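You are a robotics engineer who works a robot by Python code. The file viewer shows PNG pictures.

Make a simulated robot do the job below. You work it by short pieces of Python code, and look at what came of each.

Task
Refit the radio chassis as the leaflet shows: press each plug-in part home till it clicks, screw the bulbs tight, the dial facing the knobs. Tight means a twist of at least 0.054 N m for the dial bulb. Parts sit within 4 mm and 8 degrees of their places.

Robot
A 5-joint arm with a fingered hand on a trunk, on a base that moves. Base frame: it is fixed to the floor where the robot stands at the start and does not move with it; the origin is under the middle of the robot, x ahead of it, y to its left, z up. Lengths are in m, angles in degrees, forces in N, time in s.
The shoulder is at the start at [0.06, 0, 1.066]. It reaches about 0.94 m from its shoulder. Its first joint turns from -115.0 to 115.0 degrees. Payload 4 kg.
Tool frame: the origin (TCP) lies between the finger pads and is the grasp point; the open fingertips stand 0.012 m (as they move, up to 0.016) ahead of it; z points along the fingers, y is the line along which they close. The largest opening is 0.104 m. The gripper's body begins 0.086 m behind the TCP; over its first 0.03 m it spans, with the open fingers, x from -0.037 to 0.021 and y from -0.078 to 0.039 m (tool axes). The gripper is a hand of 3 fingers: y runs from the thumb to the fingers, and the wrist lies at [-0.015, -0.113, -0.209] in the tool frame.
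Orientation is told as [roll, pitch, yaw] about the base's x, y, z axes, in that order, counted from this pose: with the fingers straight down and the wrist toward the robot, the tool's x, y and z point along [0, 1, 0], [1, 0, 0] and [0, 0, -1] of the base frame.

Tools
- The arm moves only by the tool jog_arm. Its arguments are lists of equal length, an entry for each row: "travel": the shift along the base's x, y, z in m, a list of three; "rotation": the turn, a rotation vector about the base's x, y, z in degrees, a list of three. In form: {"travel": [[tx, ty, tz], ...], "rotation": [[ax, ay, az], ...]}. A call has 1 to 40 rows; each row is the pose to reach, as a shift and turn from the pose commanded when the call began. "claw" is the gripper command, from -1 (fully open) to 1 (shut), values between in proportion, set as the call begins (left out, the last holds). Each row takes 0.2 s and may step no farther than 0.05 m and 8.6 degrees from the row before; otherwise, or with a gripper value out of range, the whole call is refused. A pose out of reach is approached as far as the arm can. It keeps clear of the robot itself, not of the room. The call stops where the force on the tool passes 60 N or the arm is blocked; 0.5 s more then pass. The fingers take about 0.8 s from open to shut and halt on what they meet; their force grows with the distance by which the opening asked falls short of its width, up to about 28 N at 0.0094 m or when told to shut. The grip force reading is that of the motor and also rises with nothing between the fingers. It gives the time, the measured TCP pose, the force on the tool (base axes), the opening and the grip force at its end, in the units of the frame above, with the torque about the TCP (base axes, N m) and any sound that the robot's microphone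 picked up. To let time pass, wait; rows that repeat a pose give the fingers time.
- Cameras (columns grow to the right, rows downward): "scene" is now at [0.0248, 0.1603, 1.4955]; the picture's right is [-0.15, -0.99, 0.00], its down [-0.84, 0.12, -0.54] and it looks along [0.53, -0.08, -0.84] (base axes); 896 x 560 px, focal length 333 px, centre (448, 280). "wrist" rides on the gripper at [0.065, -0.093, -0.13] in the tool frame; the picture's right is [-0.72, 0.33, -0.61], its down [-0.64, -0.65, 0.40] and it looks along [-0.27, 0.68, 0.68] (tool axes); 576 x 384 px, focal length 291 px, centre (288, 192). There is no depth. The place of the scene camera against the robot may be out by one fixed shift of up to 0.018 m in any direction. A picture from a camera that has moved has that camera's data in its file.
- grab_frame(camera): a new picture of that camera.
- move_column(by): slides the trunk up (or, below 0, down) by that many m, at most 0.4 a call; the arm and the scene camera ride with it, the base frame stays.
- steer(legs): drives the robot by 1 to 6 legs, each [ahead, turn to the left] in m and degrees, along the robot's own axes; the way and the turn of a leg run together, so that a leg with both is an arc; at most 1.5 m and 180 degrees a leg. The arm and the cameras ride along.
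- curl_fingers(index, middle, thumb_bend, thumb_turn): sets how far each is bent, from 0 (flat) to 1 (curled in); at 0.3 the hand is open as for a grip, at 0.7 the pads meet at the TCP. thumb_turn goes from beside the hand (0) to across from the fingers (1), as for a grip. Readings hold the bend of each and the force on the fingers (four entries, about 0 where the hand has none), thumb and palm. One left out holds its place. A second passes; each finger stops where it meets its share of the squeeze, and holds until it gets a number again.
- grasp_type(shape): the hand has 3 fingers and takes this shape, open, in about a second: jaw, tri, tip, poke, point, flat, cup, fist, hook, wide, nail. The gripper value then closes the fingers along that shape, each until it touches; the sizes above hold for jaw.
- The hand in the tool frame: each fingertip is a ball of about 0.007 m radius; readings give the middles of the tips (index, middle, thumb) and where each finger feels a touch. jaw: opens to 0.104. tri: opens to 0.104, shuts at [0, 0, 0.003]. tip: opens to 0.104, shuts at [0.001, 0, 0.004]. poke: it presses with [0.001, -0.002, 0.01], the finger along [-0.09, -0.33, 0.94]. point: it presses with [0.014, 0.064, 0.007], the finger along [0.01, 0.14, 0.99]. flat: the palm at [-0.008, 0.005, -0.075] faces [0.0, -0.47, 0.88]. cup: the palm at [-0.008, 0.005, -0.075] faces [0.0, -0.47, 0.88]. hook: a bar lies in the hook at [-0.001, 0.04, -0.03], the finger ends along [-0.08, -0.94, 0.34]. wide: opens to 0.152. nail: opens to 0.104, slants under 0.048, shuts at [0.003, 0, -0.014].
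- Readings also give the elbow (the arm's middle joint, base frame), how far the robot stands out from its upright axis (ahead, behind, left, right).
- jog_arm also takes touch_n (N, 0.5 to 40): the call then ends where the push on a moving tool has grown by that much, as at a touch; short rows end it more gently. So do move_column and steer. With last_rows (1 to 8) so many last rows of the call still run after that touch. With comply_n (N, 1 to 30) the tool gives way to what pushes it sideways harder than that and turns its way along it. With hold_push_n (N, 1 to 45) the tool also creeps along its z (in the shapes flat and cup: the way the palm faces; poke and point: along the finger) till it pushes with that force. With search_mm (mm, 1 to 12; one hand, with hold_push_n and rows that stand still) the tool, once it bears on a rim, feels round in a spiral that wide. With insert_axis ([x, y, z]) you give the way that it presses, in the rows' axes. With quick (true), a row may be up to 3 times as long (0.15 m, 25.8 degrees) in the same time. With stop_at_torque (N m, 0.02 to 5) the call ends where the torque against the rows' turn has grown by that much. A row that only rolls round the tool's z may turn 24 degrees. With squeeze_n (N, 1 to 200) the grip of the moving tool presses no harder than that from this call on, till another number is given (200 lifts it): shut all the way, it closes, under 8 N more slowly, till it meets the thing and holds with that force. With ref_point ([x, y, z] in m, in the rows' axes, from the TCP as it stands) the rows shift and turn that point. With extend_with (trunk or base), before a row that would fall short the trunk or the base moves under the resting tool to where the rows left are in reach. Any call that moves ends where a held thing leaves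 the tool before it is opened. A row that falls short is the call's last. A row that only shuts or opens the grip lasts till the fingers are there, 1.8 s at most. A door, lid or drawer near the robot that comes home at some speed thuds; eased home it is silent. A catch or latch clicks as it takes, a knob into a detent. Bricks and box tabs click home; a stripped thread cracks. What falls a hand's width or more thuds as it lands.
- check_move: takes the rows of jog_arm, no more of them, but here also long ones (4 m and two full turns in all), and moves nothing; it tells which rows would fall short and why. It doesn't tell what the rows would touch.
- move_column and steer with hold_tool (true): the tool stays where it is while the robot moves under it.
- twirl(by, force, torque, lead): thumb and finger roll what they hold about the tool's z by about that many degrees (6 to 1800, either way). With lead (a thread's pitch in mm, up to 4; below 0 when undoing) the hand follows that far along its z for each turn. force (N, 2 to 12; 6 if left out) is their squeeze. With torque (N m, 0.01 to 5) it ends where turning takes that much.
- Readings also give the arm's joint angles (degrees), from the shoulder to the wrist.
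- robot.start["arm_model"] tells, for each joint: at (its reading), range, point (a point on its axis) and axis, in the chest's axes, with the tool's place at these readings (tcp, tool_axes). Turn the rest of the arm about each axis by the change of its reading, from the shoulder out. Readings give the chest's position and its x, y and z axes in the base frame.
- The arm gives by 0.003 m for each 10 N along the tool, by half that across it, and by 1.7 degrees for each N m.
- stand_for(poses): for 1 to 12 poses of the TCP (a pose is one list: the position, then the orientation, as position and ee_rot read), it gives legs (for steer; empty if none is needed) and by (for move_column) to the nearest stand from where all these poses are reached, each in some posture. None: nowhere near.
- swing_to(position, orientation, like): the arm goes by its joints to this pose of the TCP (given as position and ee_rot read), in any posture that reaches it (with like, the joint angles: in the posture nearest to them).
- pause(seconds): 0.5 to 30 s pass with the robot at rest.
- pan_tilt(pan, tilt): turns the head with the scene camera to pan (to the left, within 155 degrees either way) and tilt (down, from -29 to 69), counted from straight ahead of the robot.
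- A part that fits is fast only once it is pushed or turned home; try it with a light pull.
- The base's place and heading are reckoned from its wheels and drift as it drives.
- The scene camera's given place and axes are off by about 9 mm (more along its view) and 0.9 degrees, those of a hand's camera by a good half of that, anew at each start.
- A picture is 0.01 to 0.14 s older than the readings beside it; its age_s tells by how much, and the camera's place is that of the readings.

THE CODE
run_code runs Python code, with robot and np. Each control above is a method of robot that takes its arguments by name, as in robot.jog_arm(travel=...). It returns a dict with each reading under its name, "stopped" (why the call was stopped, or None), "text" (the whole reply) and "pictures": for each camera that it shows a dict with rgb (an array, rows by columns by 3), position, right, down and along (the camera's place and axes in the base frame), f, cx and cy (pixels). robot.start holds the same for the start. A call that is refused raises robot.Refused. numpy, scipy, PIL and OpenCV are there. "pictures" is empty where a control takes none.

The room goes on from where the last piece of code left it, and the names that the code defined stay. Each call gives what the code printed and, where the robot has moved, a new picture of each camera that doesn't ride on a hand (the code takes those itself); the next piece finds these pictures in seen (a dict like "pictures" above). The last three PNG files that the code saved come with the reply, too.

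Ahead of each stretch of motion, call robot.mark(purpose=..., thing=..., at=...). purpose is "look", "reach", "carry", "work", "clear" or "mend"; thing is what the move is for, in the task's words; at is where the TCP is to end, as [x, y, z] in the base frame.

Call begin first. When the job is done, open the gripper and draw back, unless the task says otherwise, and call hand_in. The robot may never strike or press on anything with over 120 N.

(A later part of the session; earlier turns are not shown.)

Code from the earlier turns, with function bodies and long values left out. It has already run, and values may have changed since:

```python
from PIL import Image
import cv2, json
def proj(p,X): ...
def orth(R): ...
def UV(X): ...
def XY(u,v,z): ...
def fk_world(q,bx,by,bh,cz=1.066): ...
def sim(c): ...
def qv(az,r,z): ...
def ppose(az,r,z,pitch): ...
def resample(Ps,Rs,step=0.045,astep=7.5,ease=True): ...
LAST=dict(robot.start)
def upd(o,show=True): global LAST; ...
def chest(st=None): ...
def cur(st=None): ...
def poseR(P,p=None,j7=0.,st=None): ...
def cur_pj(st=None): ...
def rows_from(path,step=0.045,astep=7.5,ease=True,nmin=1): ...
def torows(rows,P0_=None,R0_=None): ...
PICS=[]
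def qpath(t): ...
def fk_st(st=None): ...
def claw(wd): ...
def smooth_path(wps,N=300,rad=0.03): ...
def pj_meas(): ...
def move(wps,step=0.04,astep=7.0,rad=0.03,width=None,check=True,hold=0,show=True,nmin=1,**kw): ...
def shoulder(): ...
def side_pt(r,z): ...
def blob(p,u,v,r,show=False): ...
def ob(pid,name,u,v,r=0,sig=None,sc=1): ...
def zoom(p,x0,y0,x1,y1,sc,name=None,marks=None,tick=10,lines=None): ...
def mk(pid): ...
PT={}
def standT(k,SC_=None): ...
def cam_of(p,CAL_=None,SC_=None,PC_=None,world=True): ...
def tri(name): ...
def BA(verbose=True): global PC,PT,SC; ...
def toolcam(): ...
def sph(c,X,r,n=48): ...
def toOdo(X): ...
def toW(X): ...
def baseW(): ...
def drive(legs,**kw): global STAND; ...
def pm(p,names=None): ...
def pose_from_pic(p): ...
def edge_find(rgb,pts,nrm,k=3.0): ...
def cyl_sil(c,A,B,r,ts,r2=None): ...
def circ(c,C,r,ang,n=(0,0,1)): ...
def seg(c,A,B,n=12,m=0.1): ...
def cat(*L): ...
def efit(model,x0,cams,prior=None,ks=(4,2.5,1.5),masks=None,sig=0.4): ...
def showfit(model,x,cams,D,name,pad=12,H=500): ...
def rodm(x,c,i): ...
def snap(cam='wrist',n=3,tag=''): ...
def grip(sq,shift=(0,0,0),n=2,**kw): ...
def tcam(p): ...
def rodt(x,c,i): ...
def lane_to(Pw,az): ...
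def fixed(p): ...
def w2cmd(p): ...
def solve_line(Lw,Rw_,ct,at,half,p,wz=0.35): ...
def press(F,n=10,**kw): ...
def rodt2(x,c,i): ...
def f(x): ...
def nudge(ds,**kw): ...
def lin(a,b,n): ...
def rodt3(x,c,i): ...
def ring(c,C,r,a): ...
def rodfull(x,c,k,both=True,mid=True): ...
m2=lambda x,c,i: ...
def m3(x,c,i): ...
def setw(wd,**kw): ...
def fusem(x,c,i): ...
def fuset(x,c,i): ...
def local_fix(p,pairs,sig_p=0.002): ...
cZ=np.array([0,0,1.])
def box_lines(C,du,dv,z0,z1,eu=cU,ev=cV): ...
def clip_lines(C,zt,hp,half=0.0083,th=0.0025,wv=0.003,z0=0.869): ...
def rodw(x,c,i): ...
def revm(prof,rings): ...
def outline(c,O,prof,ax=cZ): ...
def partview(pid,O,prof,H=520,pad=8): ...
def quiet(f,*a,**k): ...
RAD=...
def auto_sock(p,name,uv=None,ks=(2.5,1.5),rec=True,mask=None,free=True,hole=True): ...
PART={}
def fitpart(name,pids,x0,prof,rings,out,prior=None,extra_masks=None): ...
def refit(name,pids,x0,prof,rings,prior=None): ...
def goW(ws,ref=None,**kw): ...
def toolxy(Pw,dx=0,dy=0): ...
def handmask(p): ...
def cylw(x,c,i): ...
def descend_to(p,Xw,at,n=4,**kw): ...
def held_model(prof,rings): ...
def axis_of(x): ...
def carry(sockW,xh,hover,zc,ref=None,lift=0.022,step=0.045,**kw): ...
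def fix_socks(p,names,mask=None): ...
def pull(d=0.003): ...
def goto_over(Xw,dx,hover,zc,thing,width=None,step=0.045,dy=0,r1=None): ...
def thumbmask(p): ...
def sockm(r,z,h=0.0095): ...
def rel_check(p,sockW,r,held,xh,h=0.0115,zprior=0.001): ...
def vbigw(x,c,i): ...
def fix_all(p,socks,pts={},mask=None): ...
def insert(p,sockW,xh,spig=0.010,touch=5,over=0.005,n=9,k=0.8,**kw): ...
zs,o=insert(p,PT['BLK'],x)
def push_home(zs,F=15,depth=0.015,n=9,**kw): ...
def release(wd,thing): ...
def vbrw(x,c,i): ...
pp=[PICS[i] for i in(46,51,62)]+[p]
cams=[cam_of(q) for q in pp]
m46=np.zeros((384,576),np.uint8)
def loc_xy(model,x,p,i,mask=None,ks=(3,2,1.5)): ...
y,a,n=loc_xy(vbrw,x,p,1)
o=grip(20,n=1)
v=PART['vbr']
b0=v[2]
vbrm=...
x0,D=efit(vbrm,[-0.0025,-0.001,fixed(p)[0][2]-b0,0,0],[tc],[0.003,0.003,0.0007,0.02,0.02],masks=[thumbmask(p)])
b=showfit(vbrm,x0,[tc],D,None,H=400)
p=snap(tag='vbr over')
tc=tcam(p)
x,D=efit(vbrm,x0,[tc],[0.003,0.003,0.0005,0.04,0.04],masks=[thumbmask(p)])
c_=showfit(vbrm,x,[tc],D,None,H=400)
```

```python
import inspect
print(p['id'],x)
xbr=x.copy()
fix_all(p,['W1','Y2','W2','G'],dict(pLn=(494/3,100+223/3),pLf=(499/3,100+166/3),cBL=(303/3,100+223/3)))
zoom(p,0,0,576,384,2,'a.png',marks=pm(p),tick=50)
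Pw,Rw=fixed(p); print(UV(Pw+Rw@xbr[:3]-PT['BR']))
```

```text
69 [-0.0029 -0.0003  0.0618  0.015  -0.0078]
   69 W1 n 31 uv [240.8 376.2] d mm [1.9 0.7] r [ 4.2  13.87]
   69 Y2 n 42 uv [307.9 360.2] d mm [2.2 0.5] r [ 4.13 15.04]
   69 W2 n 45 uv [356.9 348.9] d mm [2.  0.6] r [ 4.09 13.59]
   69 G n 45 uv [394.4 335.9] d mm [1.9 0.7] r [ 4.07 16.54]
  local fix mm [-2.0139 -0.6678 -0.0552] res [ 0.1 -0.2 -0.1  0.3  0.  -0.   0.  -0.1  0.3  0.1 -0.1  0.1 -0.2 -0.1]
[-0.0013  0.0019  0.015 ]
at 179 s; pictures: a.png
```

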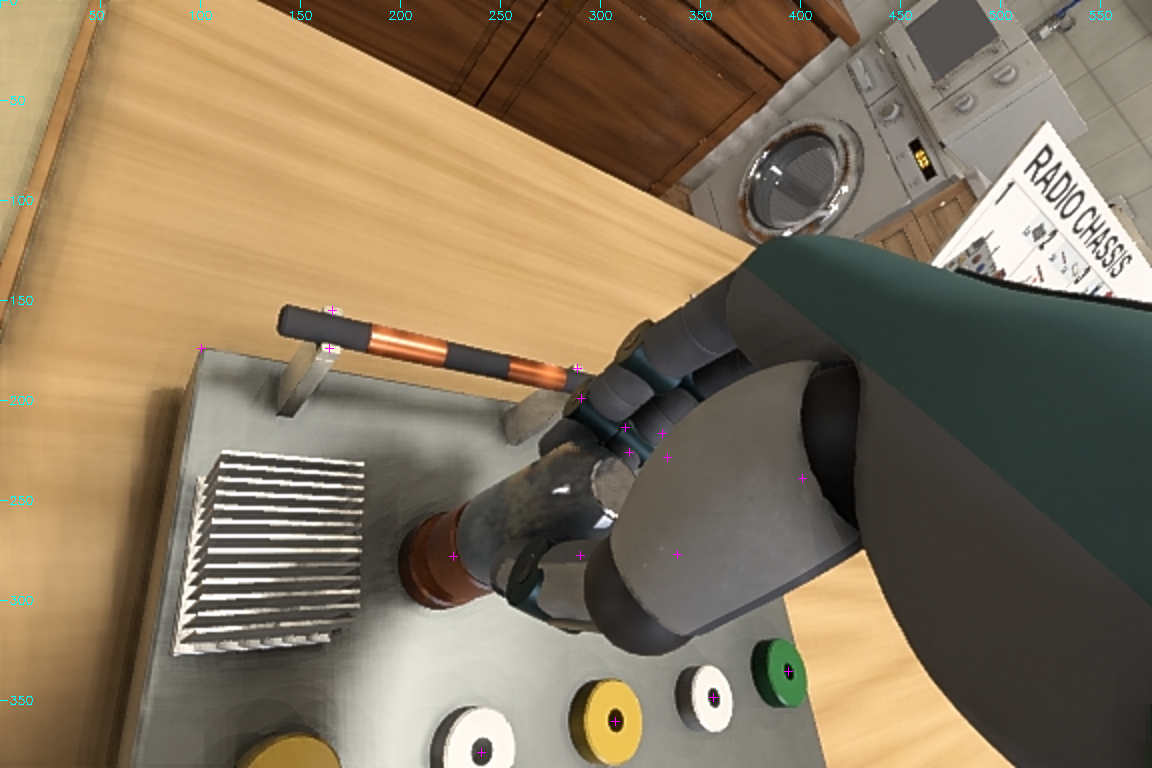

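```python
robot.mark(purpose='work',thing='brown-base valve',at=(cur()[0]-[0,0,0.015]).tolist())
zs,o=insert(p,PT['BR'],xbr)
if not o.get('heard'):
    o=push_home(zs,15,0.014)
print(o['text'])
p=snap(); zoom(p,150,170,400,340,4,'a.png')
```

```text
tip lateral mm [ 1.3 -1.8] down -15.0 lean [0.3 0.7] p,j7 [53.4  1.1]
t 181.7 P [0.7053, 0.0789, 0.949] e [0.6, 0.4, -16.2] F [0.1, 0.9, 0.9] T [-0.01, -0.02, -0.01] w 0.0239 g 19.9 stop: stopped in row 11: the force on the tool changed by as much as was asked; the commanded pose now lies on the row's line, as far along as the tool got {'touch': [[0.0047, 0.0135, 0.004], [-0.0088, 0.0145, 0.0043], [-0.0004, -0.0167, 0.003]], "joints allow a turn about the tool's z of": [0.0, 0.0], 'stopped in row 11': "the force on the tool changed by as much as was asked; the commanded pose now lies on the row's line, as far along as the tool got"}
  left to seat mm 4.3 [11.4, 6.7, 0.0, 0.0, 17.2, 0.0] HEARD None
t 183.7 P [0.7063, 0.0787, 0.9407] e [0.6, 0.0, -16.2] F [-1.8, 1.9, 14.4] T [0.01, 0.04, 0.01] w 0.0254 g 20.7 stop: None {'touch': [[0.0049, 0.014, 0.0047], [-0.0092, 0.015, 0.0032], [0.0002, -0.0166, 0.002]], "joints allow a turn about the tool's z of": [0.0, 0.0], 'heard': 'snap'}
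  left to seat mm -4.0 [12.5, 7.2, 0.0, 0.0, 20.3, 0.1] HEARD snap
time_s: 183.7
position: [0.7063, 0.0787, 0.9407]
ee_rot: [0.6, 0.0, -16.2]
force: [-1.8, 1.9, 14.4]
wrist_torque: [0.01, 0.04, 0.01]
width: 0.0254
grip_force: 20.7
shape: jaw
bend: [0.62, 0.62, 0.58, 1.0]
finger forces: [12.5, 7.2, 0.0, 0.0, 20.3, 0.1]
fingertips: [[0.0055, 0.0171, 0.004], [-0.0106, 0.018, 0.0028], [0.0009, -0.0221, 0.0026]]
touch: [[0.0049, 0.014, 0.0047], [-0.0092, 0.015, 0.0032], [0.0002, -0.0166, 0.002]]
joint angles: [55.9, 24.8, 0.0, 106.5, 0.0, 11.8, 1.0]
elbow: [0.314, 0.1688, 1.359]
joints allow a turn about the tool's z of: [0.0, 0.0]
trunk travel left (down, up): [-0.577, 0.413]
robot x, y, heading: [0.0991, 0.18, 40.4]
stands out: [0.437, 0.286, 0.326, 0.53]
chest position: [0.0966, 0.1799, 1.0631]
chest axes: [[0.7607, 0.6491, 0.0007], [-0.6491, 0.7607, -0.001], [-0.0012, 0.0003, 1.0]]
head pan, tilt: [-8.5, 57.7]
heard: snap
at 184 s; pictures: scene, a.png
```

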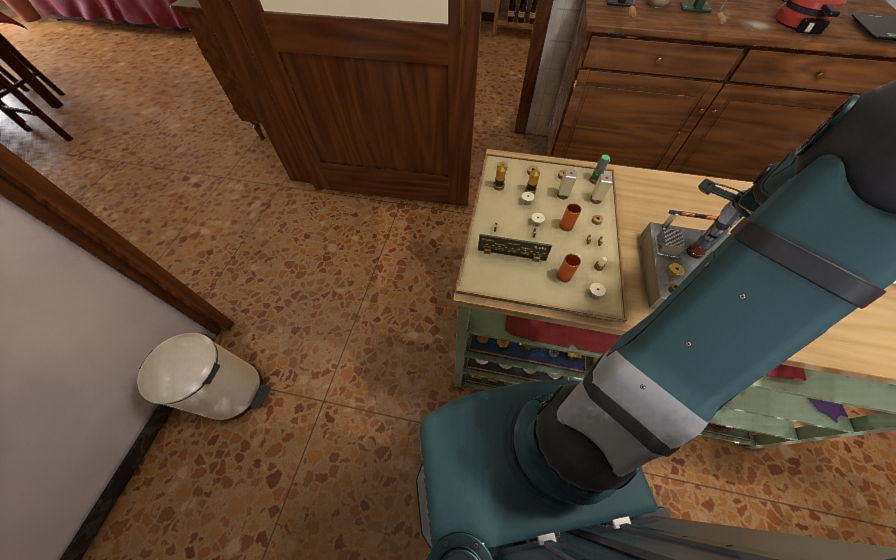

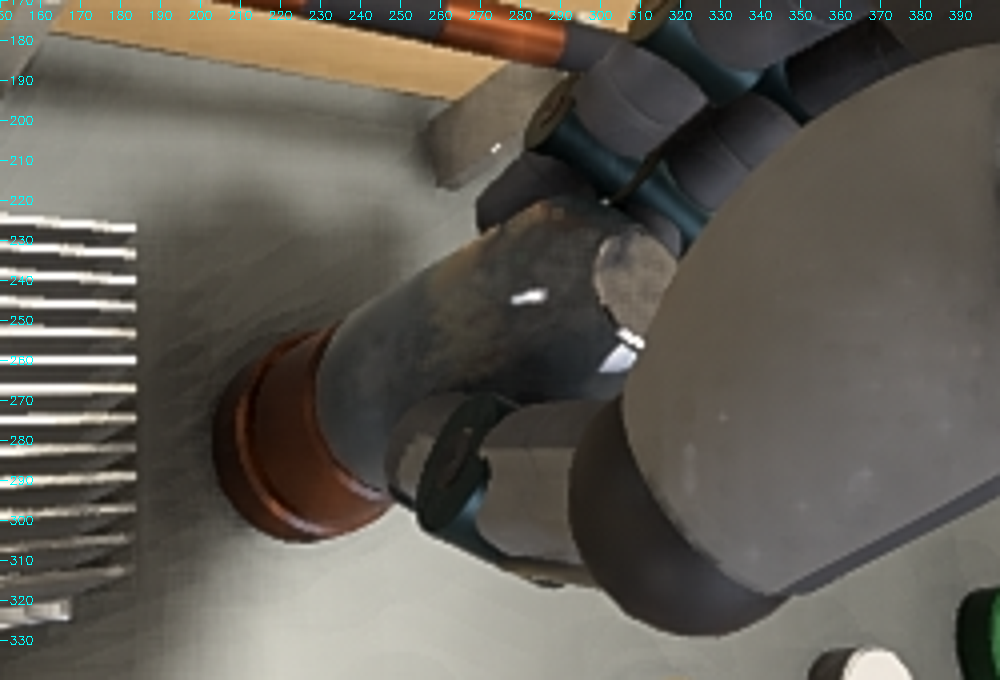

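```python
for k in PT:
    if k in ['BLK','BR','BLU','RED','Y1','Y2','W1','W2','G','L1','L2','vy1','vy2','S1','S2','C1','C2','eye','B1','B2','K1','K2','K3']: print(k,UV(PT[k]).round(4))
print(PART)
tc=tcam(p)
def onx(c,u,v,x0):
    d=c['along']+c['right']*(u-c['cx'])/c['f']+c['down']*(v-c['cy'])/c['f']; t=(x0-c['position'][0])/d[0]; return c['position']+t*d
for uv in [(287,198),(317,171),(269,222),(304,172),(283,190),(335,150),(364,135),(376,125)]:
    print(uv,[onx(tc,*uv,x0).round(4) for x0 in (0.008,0.014,0.02)])
zoom(p,240,100,420,260,6,'a.png',marks=[proj(tc,np.array(q)) for q in LAST['fingertips']])
```

```text
B1 [0.6327 0.082  0.8642]
B2 [0.6319 0.0228 0.8643]
BLK [ 0.678  -0.3062  0.8828]
BLU [ 0.6796 -0.2425  0.8829]
BR [ 0.6813 -0.1809  0.8828]
C1 [0.8611 0.1087 0.9074]
C2 [0.8594 0.0192 0.9074]
G [ 0.6143 -0.3743  0.8829]
K1 [0.8177 0.206  0.8508]
K2 [0.7452 0.1761 0.8508]
K3 [0.553  0.0359 0.8508]
L1 [ 0.5658 -0.114   0.8846]
L2 [ 0.5584 -0.3767  0.8846]
RED [ 0.7093 -0.3761  0.923 ]
S1 [0.7471 0.0994 0.8957]
S2 [0.5887 0.1046 0.8957]
W1 [ 0.6155 -0.1871  0.8828]
W2 [ 0.6121 -0.3105  0.8829]
Y1 [ 0.6171 -0.1254  0.8829]
Y2 [ 0.6137 -0.2487  0.8829]
eye [0.9394 0.0181 0.9087]
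vy1 [0.8629 0.2878 0.8987]
vy2 [0.8637 0.199  0.8988]
{'plug': array([0.7859, 0.0246, 0.8391, 0.8555, 0.0122, 0.8375, 0.8261, 0.0128]), 'cap': array([0.944 , 0.1069, 0.8411, 0.9038, 0.0159]), 'vy1': array([0.8706, 0.2929, 0.8444, 0.873 , 0.0131, 0.8371, 0.013 , 0.898 , 0.005 , 0.8272, 0.0162]), 'vbig': array([0.946 , 0.2868, 0.8384, 0.8611, 0.0163, 0.0151, 0.8992, 0.0223, 0.9366, 0.0128, 0.9426, 0.0061]), 'vbr': array([0.9444, 0.1968, 0.8389, 0.8605, 0.0159, 0.0162, 0.922 , 0.008 ])}
(287, 198) [array([0.008 , 0.0443, 0.0102]), array([ 0.014 ,  0.0295, -0.0052]), array([ 0.02  ,  0.0147, -0.0205])]
(317, 171) [array([ 0.008 ,  0.0555, -0.0164]), array([ 0.014 ,  0.0395, -0.0288]), array([ 0.02  ,  0.0235, -0.0413])]
(269, 222) [array([0.008 , 0.0256, 0.02  ]), array([0.014 , 0.0128, 0.0035]), array([ 0.02  ,  0.0001, -0.0129])]
(304, 172) [array([0.008 , 0.0691, 0.0032]), array([ 0.014 ,  0.0516, -0.0114]), array([ 0.02  ,  0.0341, -0.026 ])]
(283, 190) [array([0.008 , 0.0626, 0.0256]), array([0.014 , 0.0458, 0.0085]), array([ 0.02  ,  0.0291, -0.0085])]
(335, 150) [array([ 0.008 ,  0.0695, -0.0286]), array([ 0.014 ,  0.052 , -0.0397]), array([ 0.02  ,  0.0345, -0.0509])]
(364, 135) [array([ 0.008 ,  0.0616, -0.0548]), array([ 0.014 ,  0.045 , -0.0631]), array([ 0.02  ,  0.0283, -0.0713])]
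(376, 125) [array([ 0.008 ,  0.0641, -0.063 ]), array([ 0.014 ,  0.0472, -0.0704]), array([ 0.02  ,  0.0303, -0.0778])]
at 184 s; pictures: a.png
```

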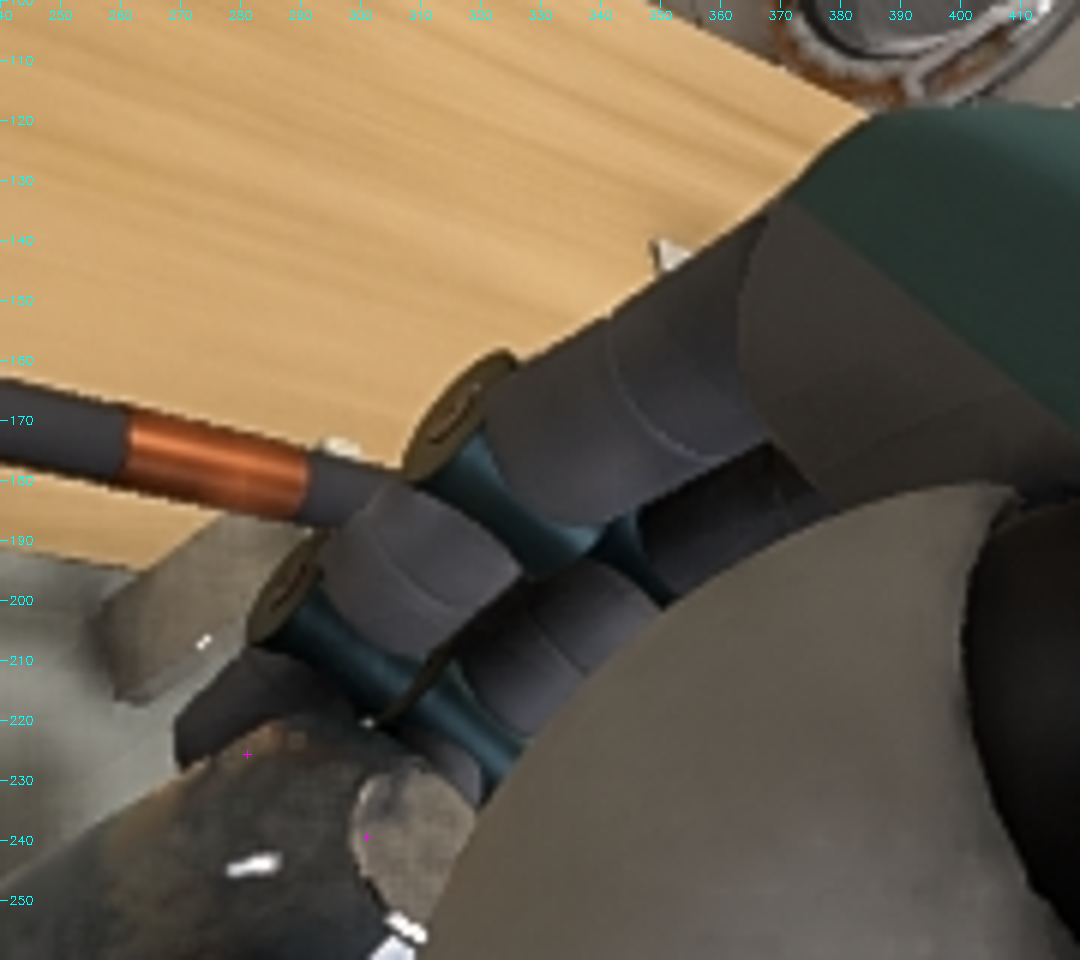

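```python
release(0.046,'brown-base valve')
Xg=PT['vy2'].copy(); Xg[2]=0.8845
goto_over(Xg,-0.0025,0.036,1.012,'yellow valve',r1=0.022)
p=snap(); zoom(p,0,0,576,384,2,'a.png',marks=pm(p),tick=50)
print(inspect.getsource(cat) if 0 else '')
Image.fromarray(partview(p['id'],PT['vy2'],[(0.826,0.016),(0.838,0.016),(0.838,0.013),(0.888,0.0131),(0.898,0.005)])).save('b.png')
```

```text
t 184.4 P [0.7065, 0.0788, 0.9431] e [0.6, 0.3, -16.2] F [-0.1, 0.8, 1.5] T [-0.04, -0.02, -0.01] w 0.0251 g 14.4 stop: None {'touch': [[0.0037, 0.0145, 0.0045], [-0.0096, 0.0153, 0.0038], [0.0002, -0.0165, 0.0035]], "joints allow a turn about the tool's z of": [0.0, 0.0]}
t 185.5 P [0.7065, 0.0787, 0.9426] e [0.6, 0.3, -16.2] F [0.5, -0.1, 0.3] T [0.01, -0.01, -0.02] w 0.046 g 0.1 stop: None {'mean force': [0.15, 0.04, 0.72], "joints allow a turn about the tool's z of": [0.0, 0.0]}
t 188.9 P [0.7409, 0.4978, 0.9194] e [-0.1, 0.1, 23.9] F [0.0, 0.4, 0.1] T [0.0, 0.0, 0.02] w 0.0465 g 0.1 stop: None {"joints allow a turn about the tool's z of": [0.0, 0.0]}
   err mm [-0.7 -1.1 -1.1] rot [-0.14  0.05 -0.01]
at 189 s; pictures: scene, a.png, b.png
```

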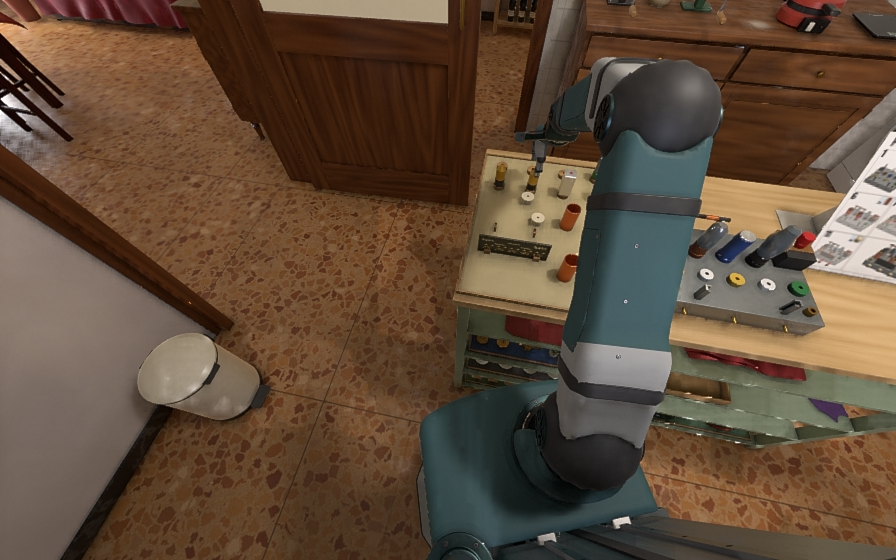

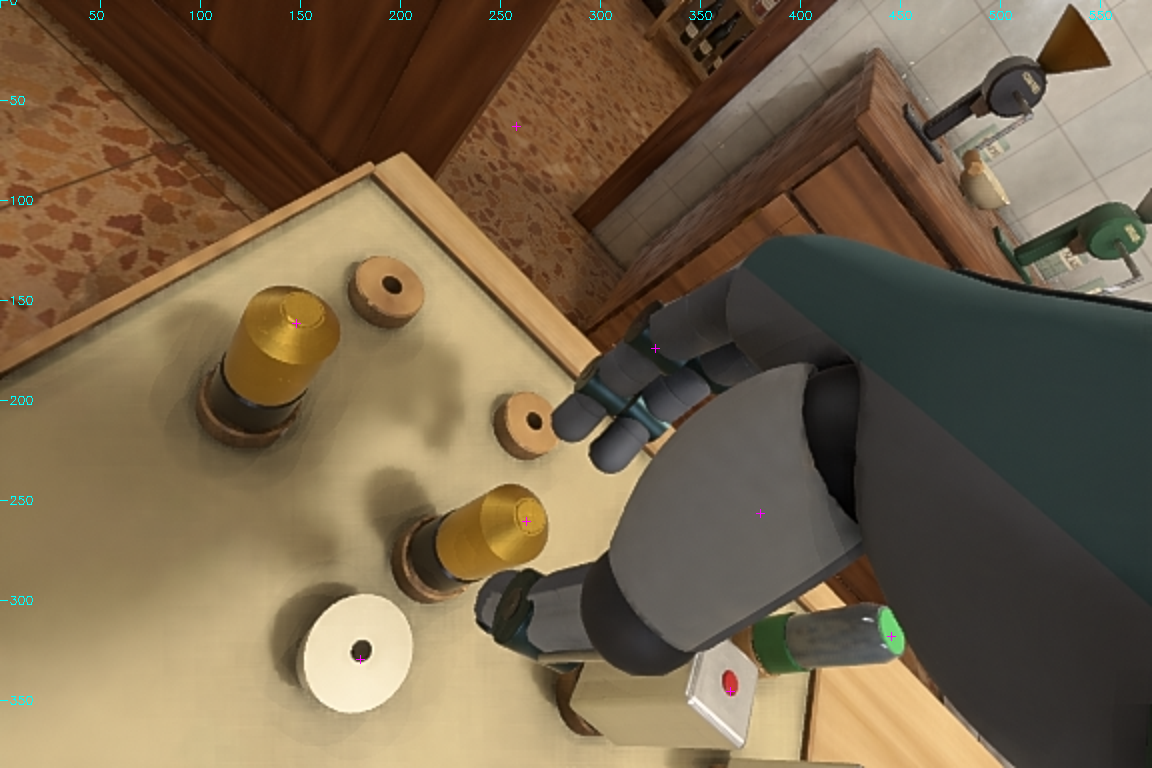

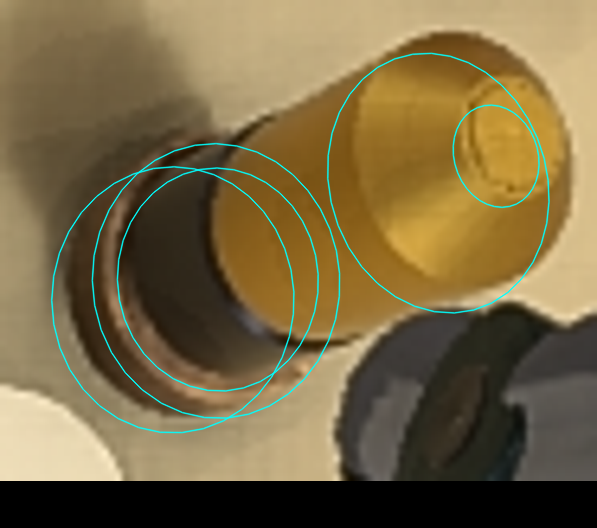

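```python
pts=dict(vy1=(151.6,155.2),vy2=(265.3,258.8),K1=(181.0,325.4),C1=(365.3,341.6),eye=(446.0,315.3))
for n,uv in pts.items(): ob(p['id'],n,*uv,sig=0.6)
local_fix(p,[(PT[n],uv) for n,uv in pts.items()])
c=cam_of(p)
def vym(x,c,i):
    O=XY(x[0],x[1],0)
    return cat(cyl_sil(c,O+cZ*(x[2]+0.003),O+cZ*x[4],x[5],np.linspace(0.05,0.95,12)),circ(c,O+cZ*x[2],x[5],np.arange(-60,61,10)),circ(c,O+cZ*x[3],x[5],np.arange(-70,71,10)),circ(c,O+cZ*x[4],x[5],np.arange(110,251,10)),circ(c,O+cZ*x[4],x[5],np.arange(-60,61,10)),circ(c,O+cZ*x[6],x[7],np.arange(0,360,30)),circ(c,O+cZ*0.8268,0.0162,np.arange(-60,61,10)))
ims=[];VY={}
for n in('vy2','vy1'):
    x0=np.r_[UV(PT[n])[:2],0.8388,0.856,0.888,0.0131,0.8987,0.005]
    x,D=efit(vym,x0,[c],[0.003,0.003,0.001,0.003,0.002,0.0005,0.001,0.001],masks=[handmask(p)],ks=(3,2.5,2,1.5)); ims.append(showfit(vym,x,[c],D,None)); VY[n]=x
Image.fromarray(np.hstack(ims)).save('a.png')
```

```text
local fix mm [-2.1883 -0.9981 -1.2943] res [-1.5  2.1 -0.8 -2.1  1.2 -0.1  1.2 -0.   0.3 -0.1]
  efit n 85 rms px 0.31 x [0.8635 0.198  0.8382 0.859  0.89   0.013  0.8999 0.0058] sd mm [0.09 0.08 0.34 0.29 0.18 0.06 0.25 0.11]
  efit n 102 rms px 0.42 x [0.8644 0.2883 0.834  0.8598 0.8906 0.0129 0.8998 0.0062] sd mm [0.11 0.05 0.35 0.3  0.2  0.04 0.27 0.1 ]
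at 189 s; pictures: a.png
```

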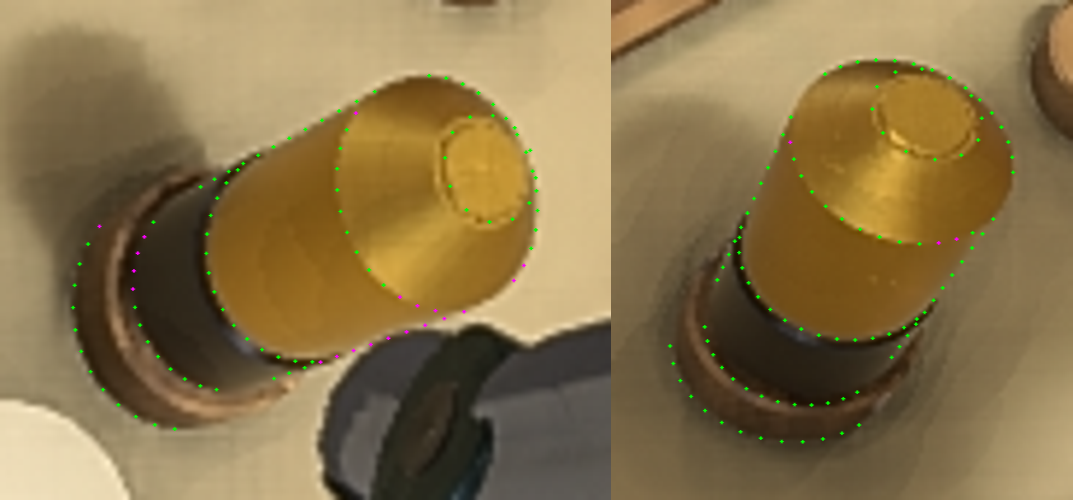

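```python
Xv=XY(VY['vy2'][0],VY['vy2'][1],0.8805)
descend_to(p,Xv,(-0.0025,0,0.0035))
o=grip(18,n=1)
p=snap()
vyh=held_model([(0.003,0.050,0.0131,0.0131,12)],[(0.0,0.0134,np.arange(-60,61,10)),(0.0205,0.0131,np.arange(-70,71,10)),(0.0515,0.013,np.arange(-60,61,10)),(0.0612,0.006,np.arange(0,360,30))])
tc=tcam(p)
x,D=efit(vyh,[-0.0025,0,0.0035+0.042,0,0],[tc],[0.003,0.003,0.003,0.05,0.05],masks=[thumbmask(p)],ks=(4,3,2,1.5)); showfit(vyh,x,[tc],D,'a.png');xh=x
```

```text
go mm [  1.6   1.6 -34.3]
t 190.2 P [0.7423, 0.4991, 0.8863] e [0.0, 0.1, 23.9] F [-0.3, -1.2, 0.1] T [-0.01, -0.02, -0.01] w 0.0465 g 0.0 stop: None {"joints allow a turn about the tool's z of": [0.0, 0.0]}
t 191.7 P [0.7421, 0.4989, 0.8861] e [0.0, 0.1, 23.9] F [-0.3, 0.4, -0.2] T [0.01, 0.0, 0.04] w 0.0188 g 12.4 stop: None {'mean force': [0.18, 0.05, 0.17], 'touch': [[0.0021, 0.0112, 0.0043], [-0.009, 0.0117, 0.0032], [-0.0006, -0.0127, 0.0032]], "joints allow a turn about the tool's z of": [0.0, 0.0]}
   fingers [6.9, 4.7, 0.0, 0.0, 11.3, 0.0] [[0.0054, 0.0136, 0.0047], [-0.0111, 0.0166, 0.004], [0.0003, -0.0179, 0.0032]] {'touch': [[0.0021, 0.0112, 0.0043], [-0.009, 0.0117, 0.0032], [-0.0006, -0.0127, 0.0032]]}
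  efit n 48 rms px 0.46 x [-0.0027  0.0014  0.0529 -0.056   0.035 ] sd mm [0.29 0.44 1.03 4.3  7.92]
at 192 s; pictures: scene, a.png
```

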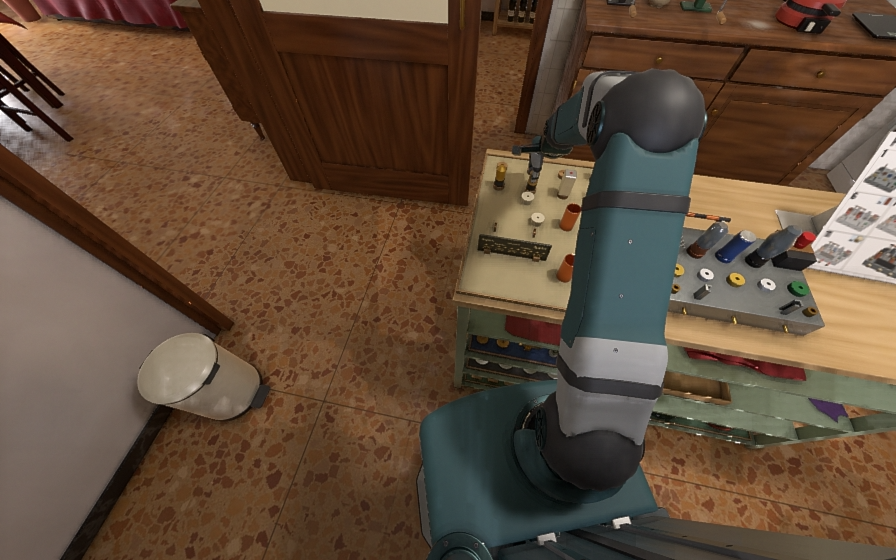

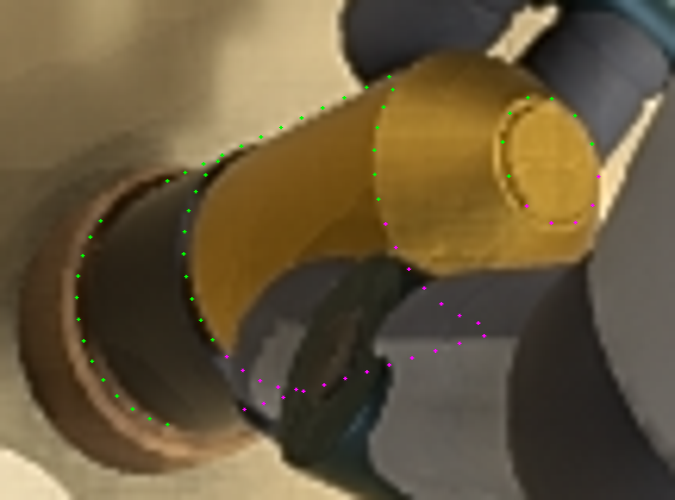

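```python
p0_=PICS[p['id']-1]; c=cam_of(p0_)
def vy2m(x,c,i):
    O=XY(x[2*i],x[2*i+1],0); zb,zk,zs,zt,rb,ry,rt=x[4:]
    return cat(cyl_sil(c,O+cZ*(zk+0.006),O+cZ*zs,ry,np.linspace(0.05,0.95,10)),cyl_sil(c,O+cZ*(zb+0.010),O+cZ*zk,rb,np.linspace(0.1,0.9,4)),circ(c,O+cZ*zb,rb,np.arange(-60,61,10)),circ(c,O+cZ*zk,ry,np.arange(-70,71,10)),circ(c,O+cZ*zs,ry,np.arange(110,251,10)),circ(c,O+cZ*zs,ry,np.arange(-60,61,10)),circ(c,O+cZ*zt,rt,np.arange(0,360,30)),circ(c,O+cZ*0.8268,0.0162,np.arange(-60,61,10)))
x0=np.r_[VY['vy2'][:2],VY['vy1'][:2],0.839,0.8595,0.890,0.8998,0.0137,0.0129,0.006]
x,D=efit(vy2m,x0,[c,c],[0.002]*4+[0.001,0.002,0.002,0.002,0.0005,0.0005,0.001],masks=[handmask(p0_)]*2,ks=(1.5,1.2,1.0)); showfit(vy2m,x,[c,c],D,'a.png'); VYD=x[4:]
zb,zk,zs_,zt,rb,ry,rt=VYD
vyh=held_model([(zk-zb+0.005,zs_-zb,ry,ry,10),(0.008,zk-zb,rb,rb,4)],[(0.0,rb,np.arange(-60,61,10)),(zk-zb,ry,np.arange(-70,71,10)),(zs_-zb,ry,np.arange(-60,61,10)),(zs_-zb,ry,np.arange(110,251,10)),(zt-zb,rt,np.arange(0,360,30))])
Pw,Rw=fixed(p); print('height of TCP over the foot',Pw[2]-zb, fixed(p0_)[0][2]-p0_['position'][2]*0)
x,D=efit(vyh,[-0.003,0,0.0465,0,0],[tc],[0.003,0.003,0.001,0.03,0.03],masks=[thumbmask(p)],ks=(2.5,2,1.5,1.0)); showfit(vyh,x,[tc],D,'b.png');xh=x
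```

```text
efit n 184 rms px 0.25 x [0.8634 0.1981 0.8647 0.2883 0.8388 0.8591 0.8901 0.8999 0.0133 0.0129 0.0059] sd mm [0.08 0.06 0.08 0.04 0.32 0.21 0.13 0.18 0.07 0.03 0.07]
height of TCP over the foot 0.046841610260086375 0.9182447097468567
  efit n 48 rms px 0.27 x [-0.0024 -0.0009  0.0461 -0.0081 -0.0049] sd mm [0.22 0.3  0.67 3.55 5.3 ]
at 192 s; pictures: a.png, b.png
```

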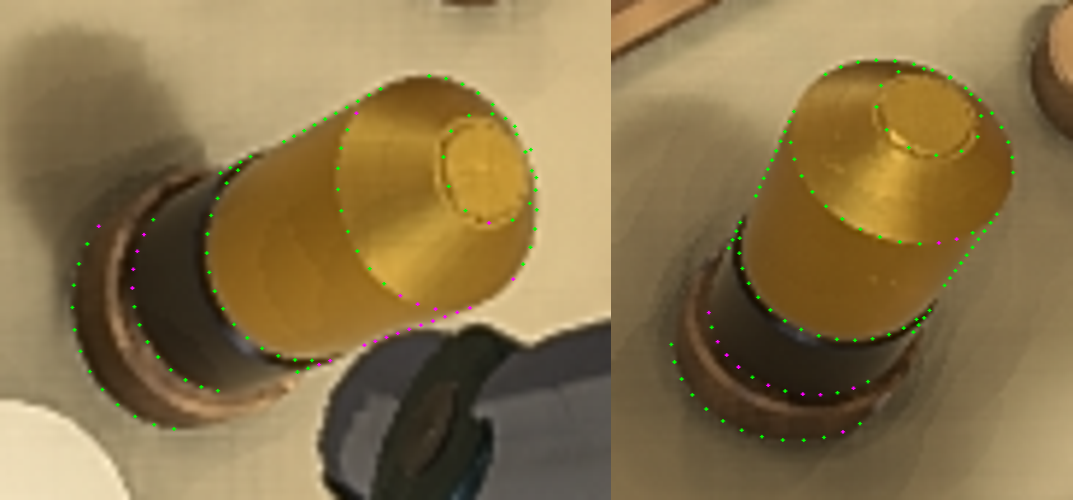

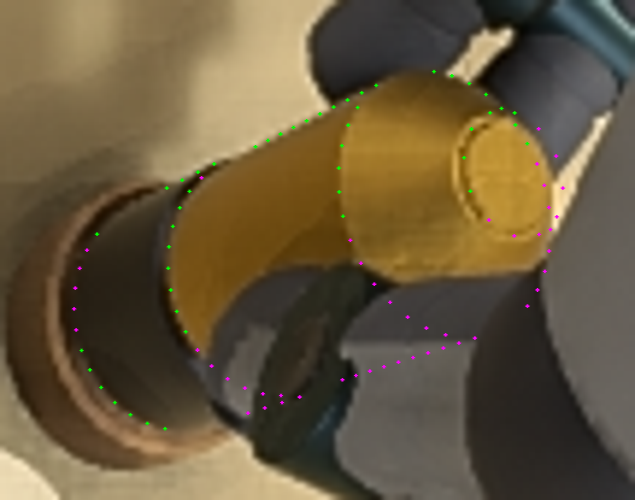

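```python
T=toOdo(toolxy(PT['Y2'],xh[0],xh[1])+[0,0,xh[2]])
robot.mark(purpose='carry',thing='yellow valve',at=T.tolist())
carry(PT['Y2'],xh,0.019,1.04)
p=snap(); tc=tcam(p)
x,D=efit(vyh,xh,[tc],[0.003,0.003,0.001,0.03,0.03],masks=[thumbmask(p)],ks=(2.5,2,1.5,1.0)); showfit(vyh,x,[tc],D,'b.png');xh=x
zoom(p,0,0,576,384,2,'a.png',marks=pm(p),tick=50)
```

```text
t 192.8 P [0.7432, 0.5008, 0.9077] e [0.1, -0.1, 23.9] F [0.8, -0.1, -0.2] T [0.01, 0.02, -0.02] w 0.0181 g 12.5 stop: None {'touch': [[0.0033, 0.0112, 0.0038], [-0.0093, 0.0125, 0.004], [-0.0011, -0.0131, 0.0027]], "joints allow a turn about the tool's z of": [0.0, 0.0]}
t 196.9 P [0.6654, -0.0073, 0.9473] e [0.0, 0.2, -24.9] F [-1.1, 0.3, 0.0] T [0.01, -0.02, -0.01] w 0.0191 g 12.4 stop: None {'touch': [[0.0038, 0.0099, 0.0027], [-0.0084, 0.0114, 0.0033], [-0.0001, -0.0132, 0.0026]], "joints allow a turn about the tool's z of": [0.0, 0.0]}
   err mm [-0.8  1.  -0.7] rot [0.09 0.18 0.02]
  efit n 52 rms px 0.27 x [-0.0033 -0.001   0.0453  0.0024 -0.0028] sd mm [0.2  0.29 0.64 3.01 5.1 ]
at 197 s; pictures: scene, b.png, a.png
```

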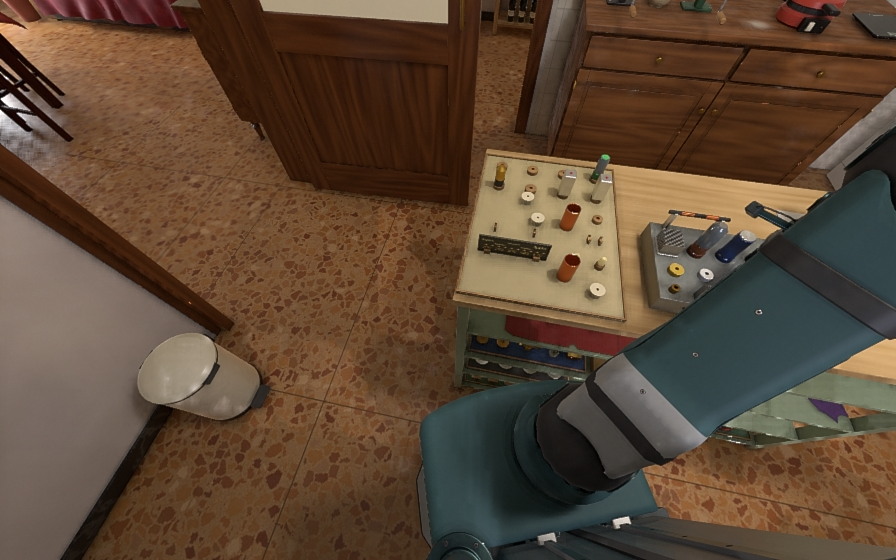

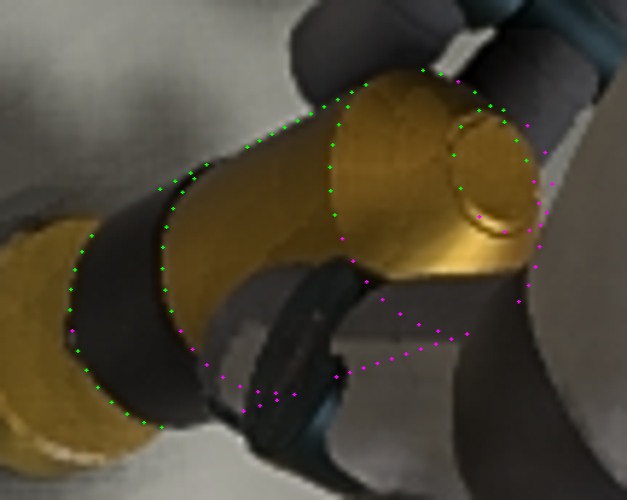

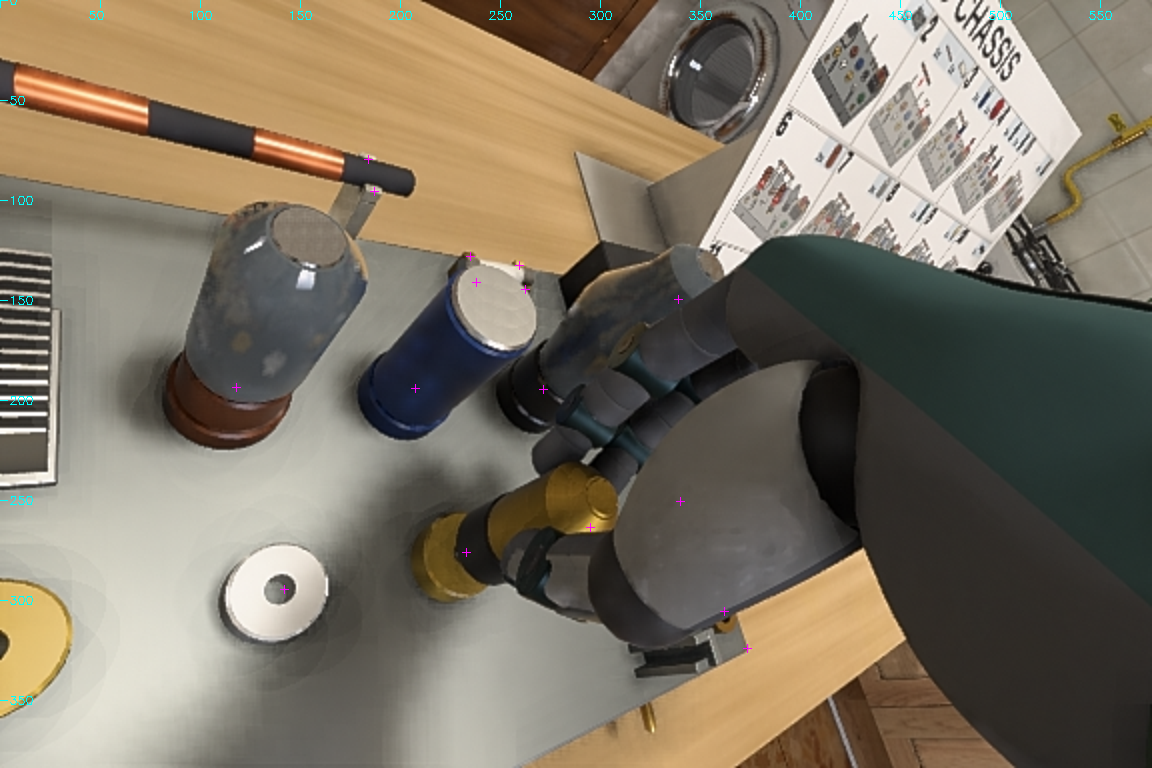

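```python
print([k for k in PT])
q,x_=auto_sock(p,'W1',uv=(140,294.5),ks=(3,2,1.5),free=False)
local_fix(p,[(PT['W1'],q)],0.0015)
x,S_=rel_check(p,PT['Y2'],RAD['Y2'],vyh,xh,h=0.012)
print(UV(S_-PT['Y2'])*1000)
zoom(p,100,60,400,380,3,'b.png',marks=pm(p),tick=20)
```

```text
['B1', 'B2', 'BLK', 'BLU', 'BR', 'C1', 'C2', 'G', 'K1', 'K2', 'K3', 'L1', 'L2', 'RED', 'S1', 'S2', 'W1', 'W2', 'Y1', 'Y2', 'cBL', 'cFL', 'cFR', 'cap', 'dialL', 'dialR', 'eye', 'plug', 'rodL', 'rodR', 'vbig', 'vbr', 'vy1', 'vy2', 'pLf', 'pLn', 'pRf', 'pRn', 'fLf', 'fLn', 'fRf', 'fRn', 'fuse']
   73 W1 n 45 uv [140.  294.9] d mm [0.2 1.1] r [ 4.25 13.8 ]
  local fix mm [-0.2353 -1.0122  0.2284] res [0. 0.]
  efit n 54 rms px 0.34 x [-0.0033 -0.0011  0.0452  0.0031 -0.0031] sd mm [0.16 0.22 0.44 2.81 4.3 ]
  efit n 32 rms px 0.33 x [ 0.6621 -0.0168] sd mm [0.09 0.08]
  socket-bottom mm [  1.4   0.1 -19.4] socket-tip [ 1.4  0.1 -9.4] lean [-0.1  0.1]
[ 0.1321 -0.0493  0.    ]
at 197 s; pictures: a.png, b.png
```

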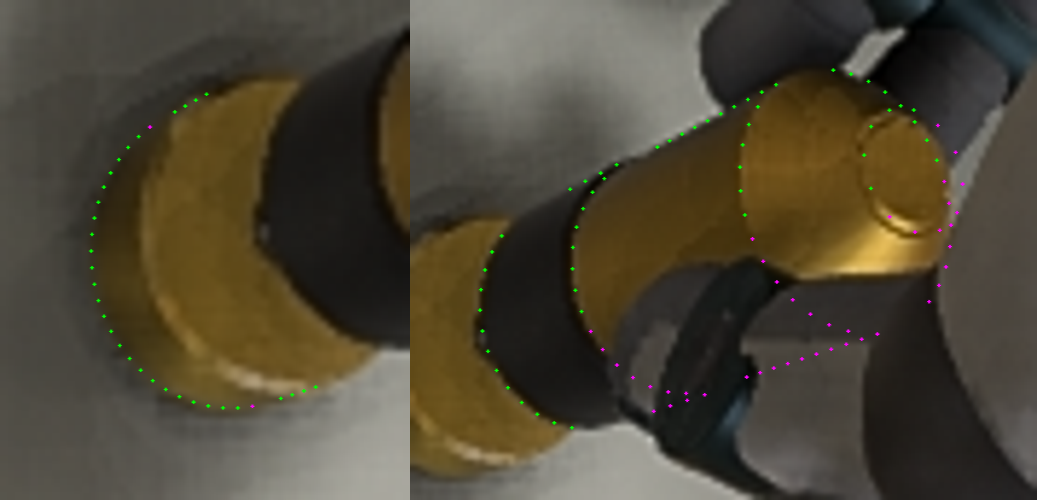

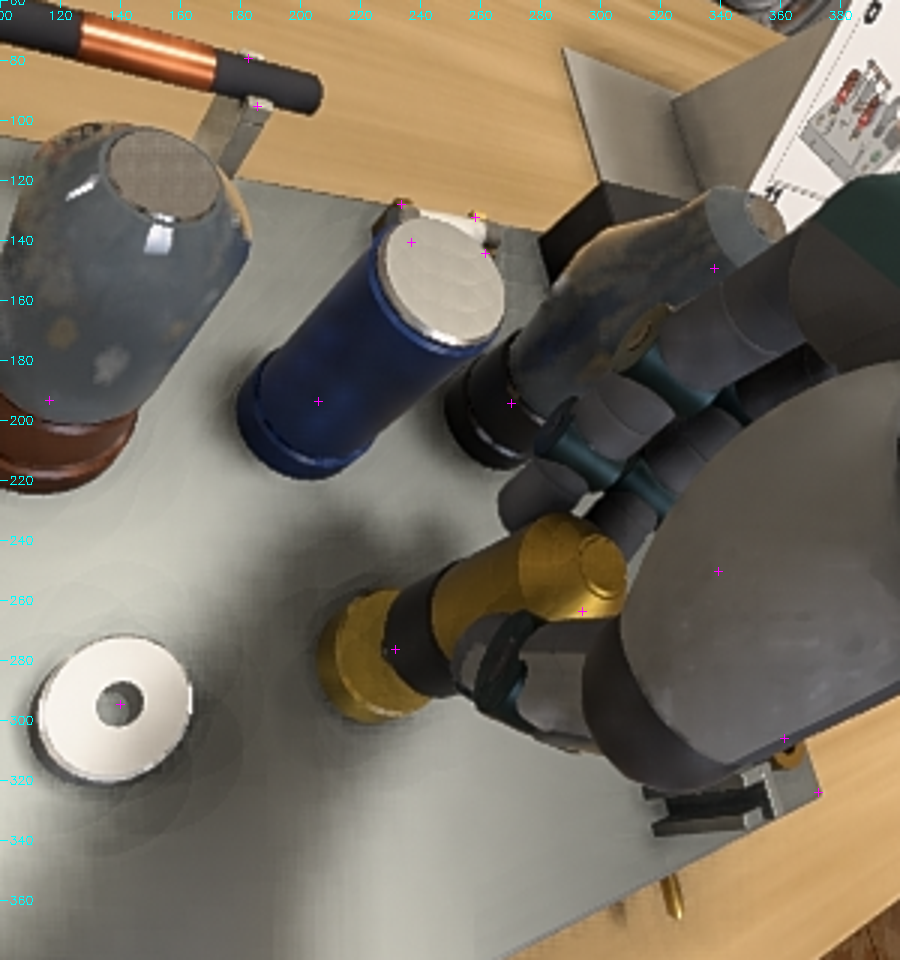

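```python
xh=x
robot.mark(purpose='work',thing='yellow valve',at=(cur()[0]-[0,0,0.019]).tolist())
zs,o=insert(p,S_,xh)
if not o.get('heard') and cur()[0][2]-zs<0.006:
    o=push_home(zs,13,0.013)
p=snap(); zoom(p,170,190,370,330,5,'a.png')
```

```text
tip lateral mm [1.4 0.1] down -19.4 lean [-0.1  0.1] p,j7 [53.2  0.2]
t 199.1 P [0.6652, -0.007, 0.9324] e [0.0, 0.1, -24.8] F [1.0, 0.0, 1.2] T [-0.02, -0.05, 0.02] w 0.018 g 17.7 stop: stopped in row 9: the force on the tool changed by as much as was asked; the commanded pose now lies on the row's line, as far along as the tool got {'touch': [[0.0022, 0.0104, 0.0046], [-0.0096, 0.011, 0.0039], [-0.0014, -0.0134, 0.0024]], "joints allow a turn about the tool's z of": [0.0, 0.0], 'stopped in row 9': "the force on the tool changed by as much as was asked; the commanded pose now lies on the row's line, as far along as the tool got"}
  left to seat mm 4.6 [11.0, 7.4, 0.0, 0.0, 14.8, 0.0] HEARD None
t 201.1 P [0.6672, -0.0081, 0.9261] e [0.1, -0.3, -24.9] F [0.4, 4.1, 12.5] T [-0.02, 0.04, 0.0] w 0.019 g 17.9 stop: None {'touch': [[0.0044, 0.0104, 0.0024], [-0.0086, 0.0104, 0.0025], [-0.0011, -0.013, 0.0024]], "joints allow a turn about the tool's z of": [0.0, 0.0], 'heard': 'snap'}
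  left to seat mm -1.7 [12.0, 8.1, 0.1, 0.0, 17.5, 0.1] HEARD snap
at 201 s; pictures: scene, a.png
```

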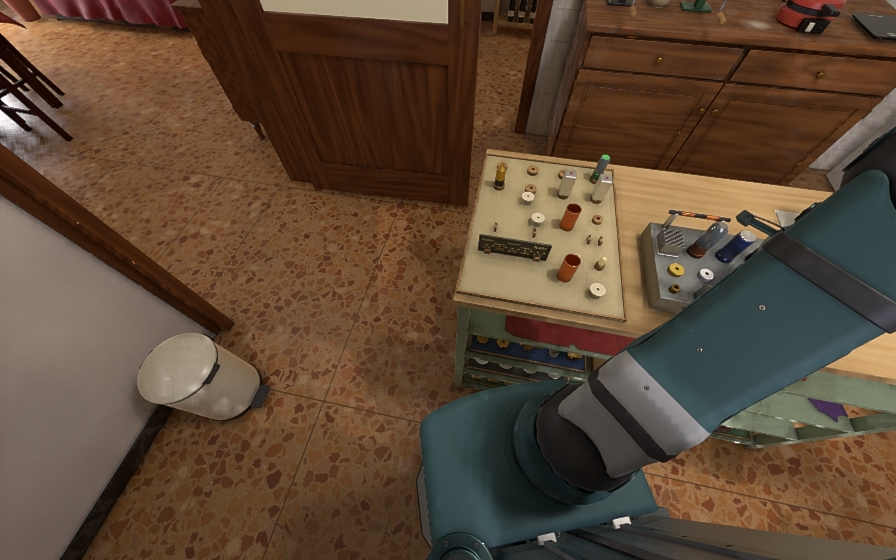

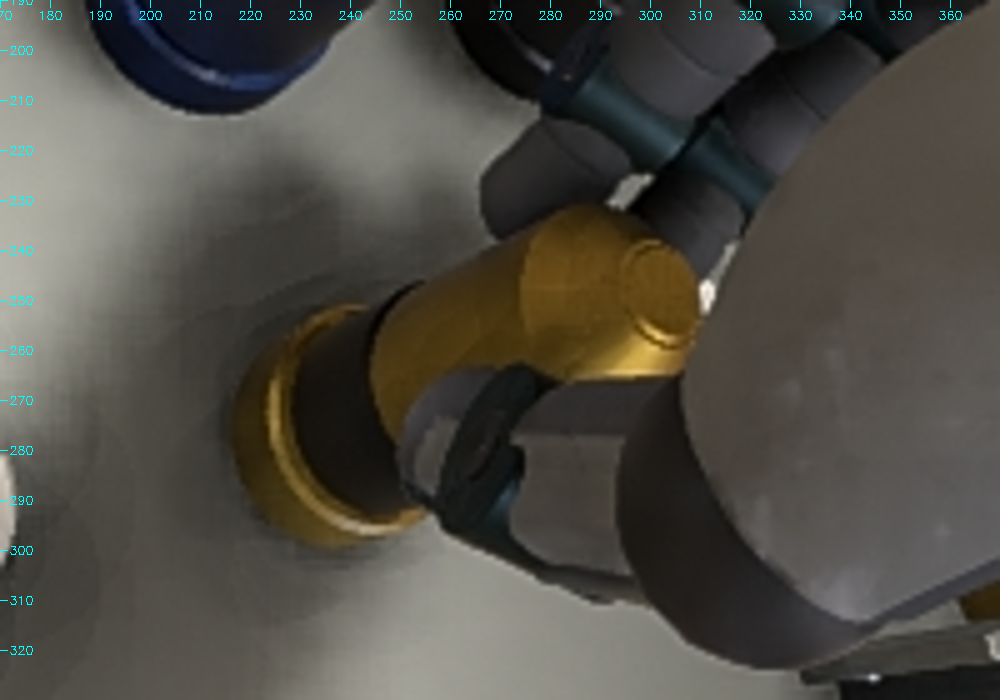

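```python
release(0.043,'yellow valve')
Xg=XY(0.8647,0.2883,0.8845)
goto_over(Xg,-0.0025,0.036,1.005,'yellow valve',r1=0.03)
p=snap(); c=cam_of(p)
vyw=lambda x,c,i: vy2m(np.r_[x[:2],x[:2],VYD],c,0)
x,D=efit(vyw,[0.8647,0.2883],[c],[0.003,0.003],masks=[handmask(p)],ks=(5,3,2,1.5)); showfit(vyw,x,[c],D,'b.png'); xv=x
zoom(p,0,0,576,384,2,'a.png',marks=pm(p),tick=50)
```

```text
t 201.6 P [0.6659, -0.0072, 0.9266] e [0.0, 0.1, -24.8] F [1.2, 1.3, 2.0] T [-0.02, 0.0, 0.02] w 0.0187 g 18.4 stop: None {'touch': [[0.0041, 0.0094, 0.0038], [-0.0091, 0.0118, 0.0042], [-0.0011, -0.0125, 0.0031]], "joints allow a turn about the tool's z of": [0.0, 0.0]}
t 202.7 P [0.6667, -0.0084, 0.9274] e [0.0, 0.1, -24.9] F [-0.3, -0.2, 0.8] T [-0.01, 0.0, -0.01] w 0.0436 g 0.1 stop: None {'mean force': [0.72, 0.73, 0.88], "joints allow a turn about the tool's z of": [0.0, 0.0]}
t 206.7 P [0.712, 0.5827, 0.9193] e [0.0, 0.1, 31.5] F [0.9, -0.2, -0.6] T [0.02, -0.01, 0.0] w 0.0439 g 0.0 stop: None {"joints allow a turn about the tool's z of": [0.0, 0.0]}
   err mm [ 0.9 -0.1 -1.2] rot [-0.07  0.08 -0.08]
  efit n 90 rms px 0.29 x [0.8665 0.2884] sd mm [0.05 0.05]
at 207 s; pictures: scene, b.png, a.png
```

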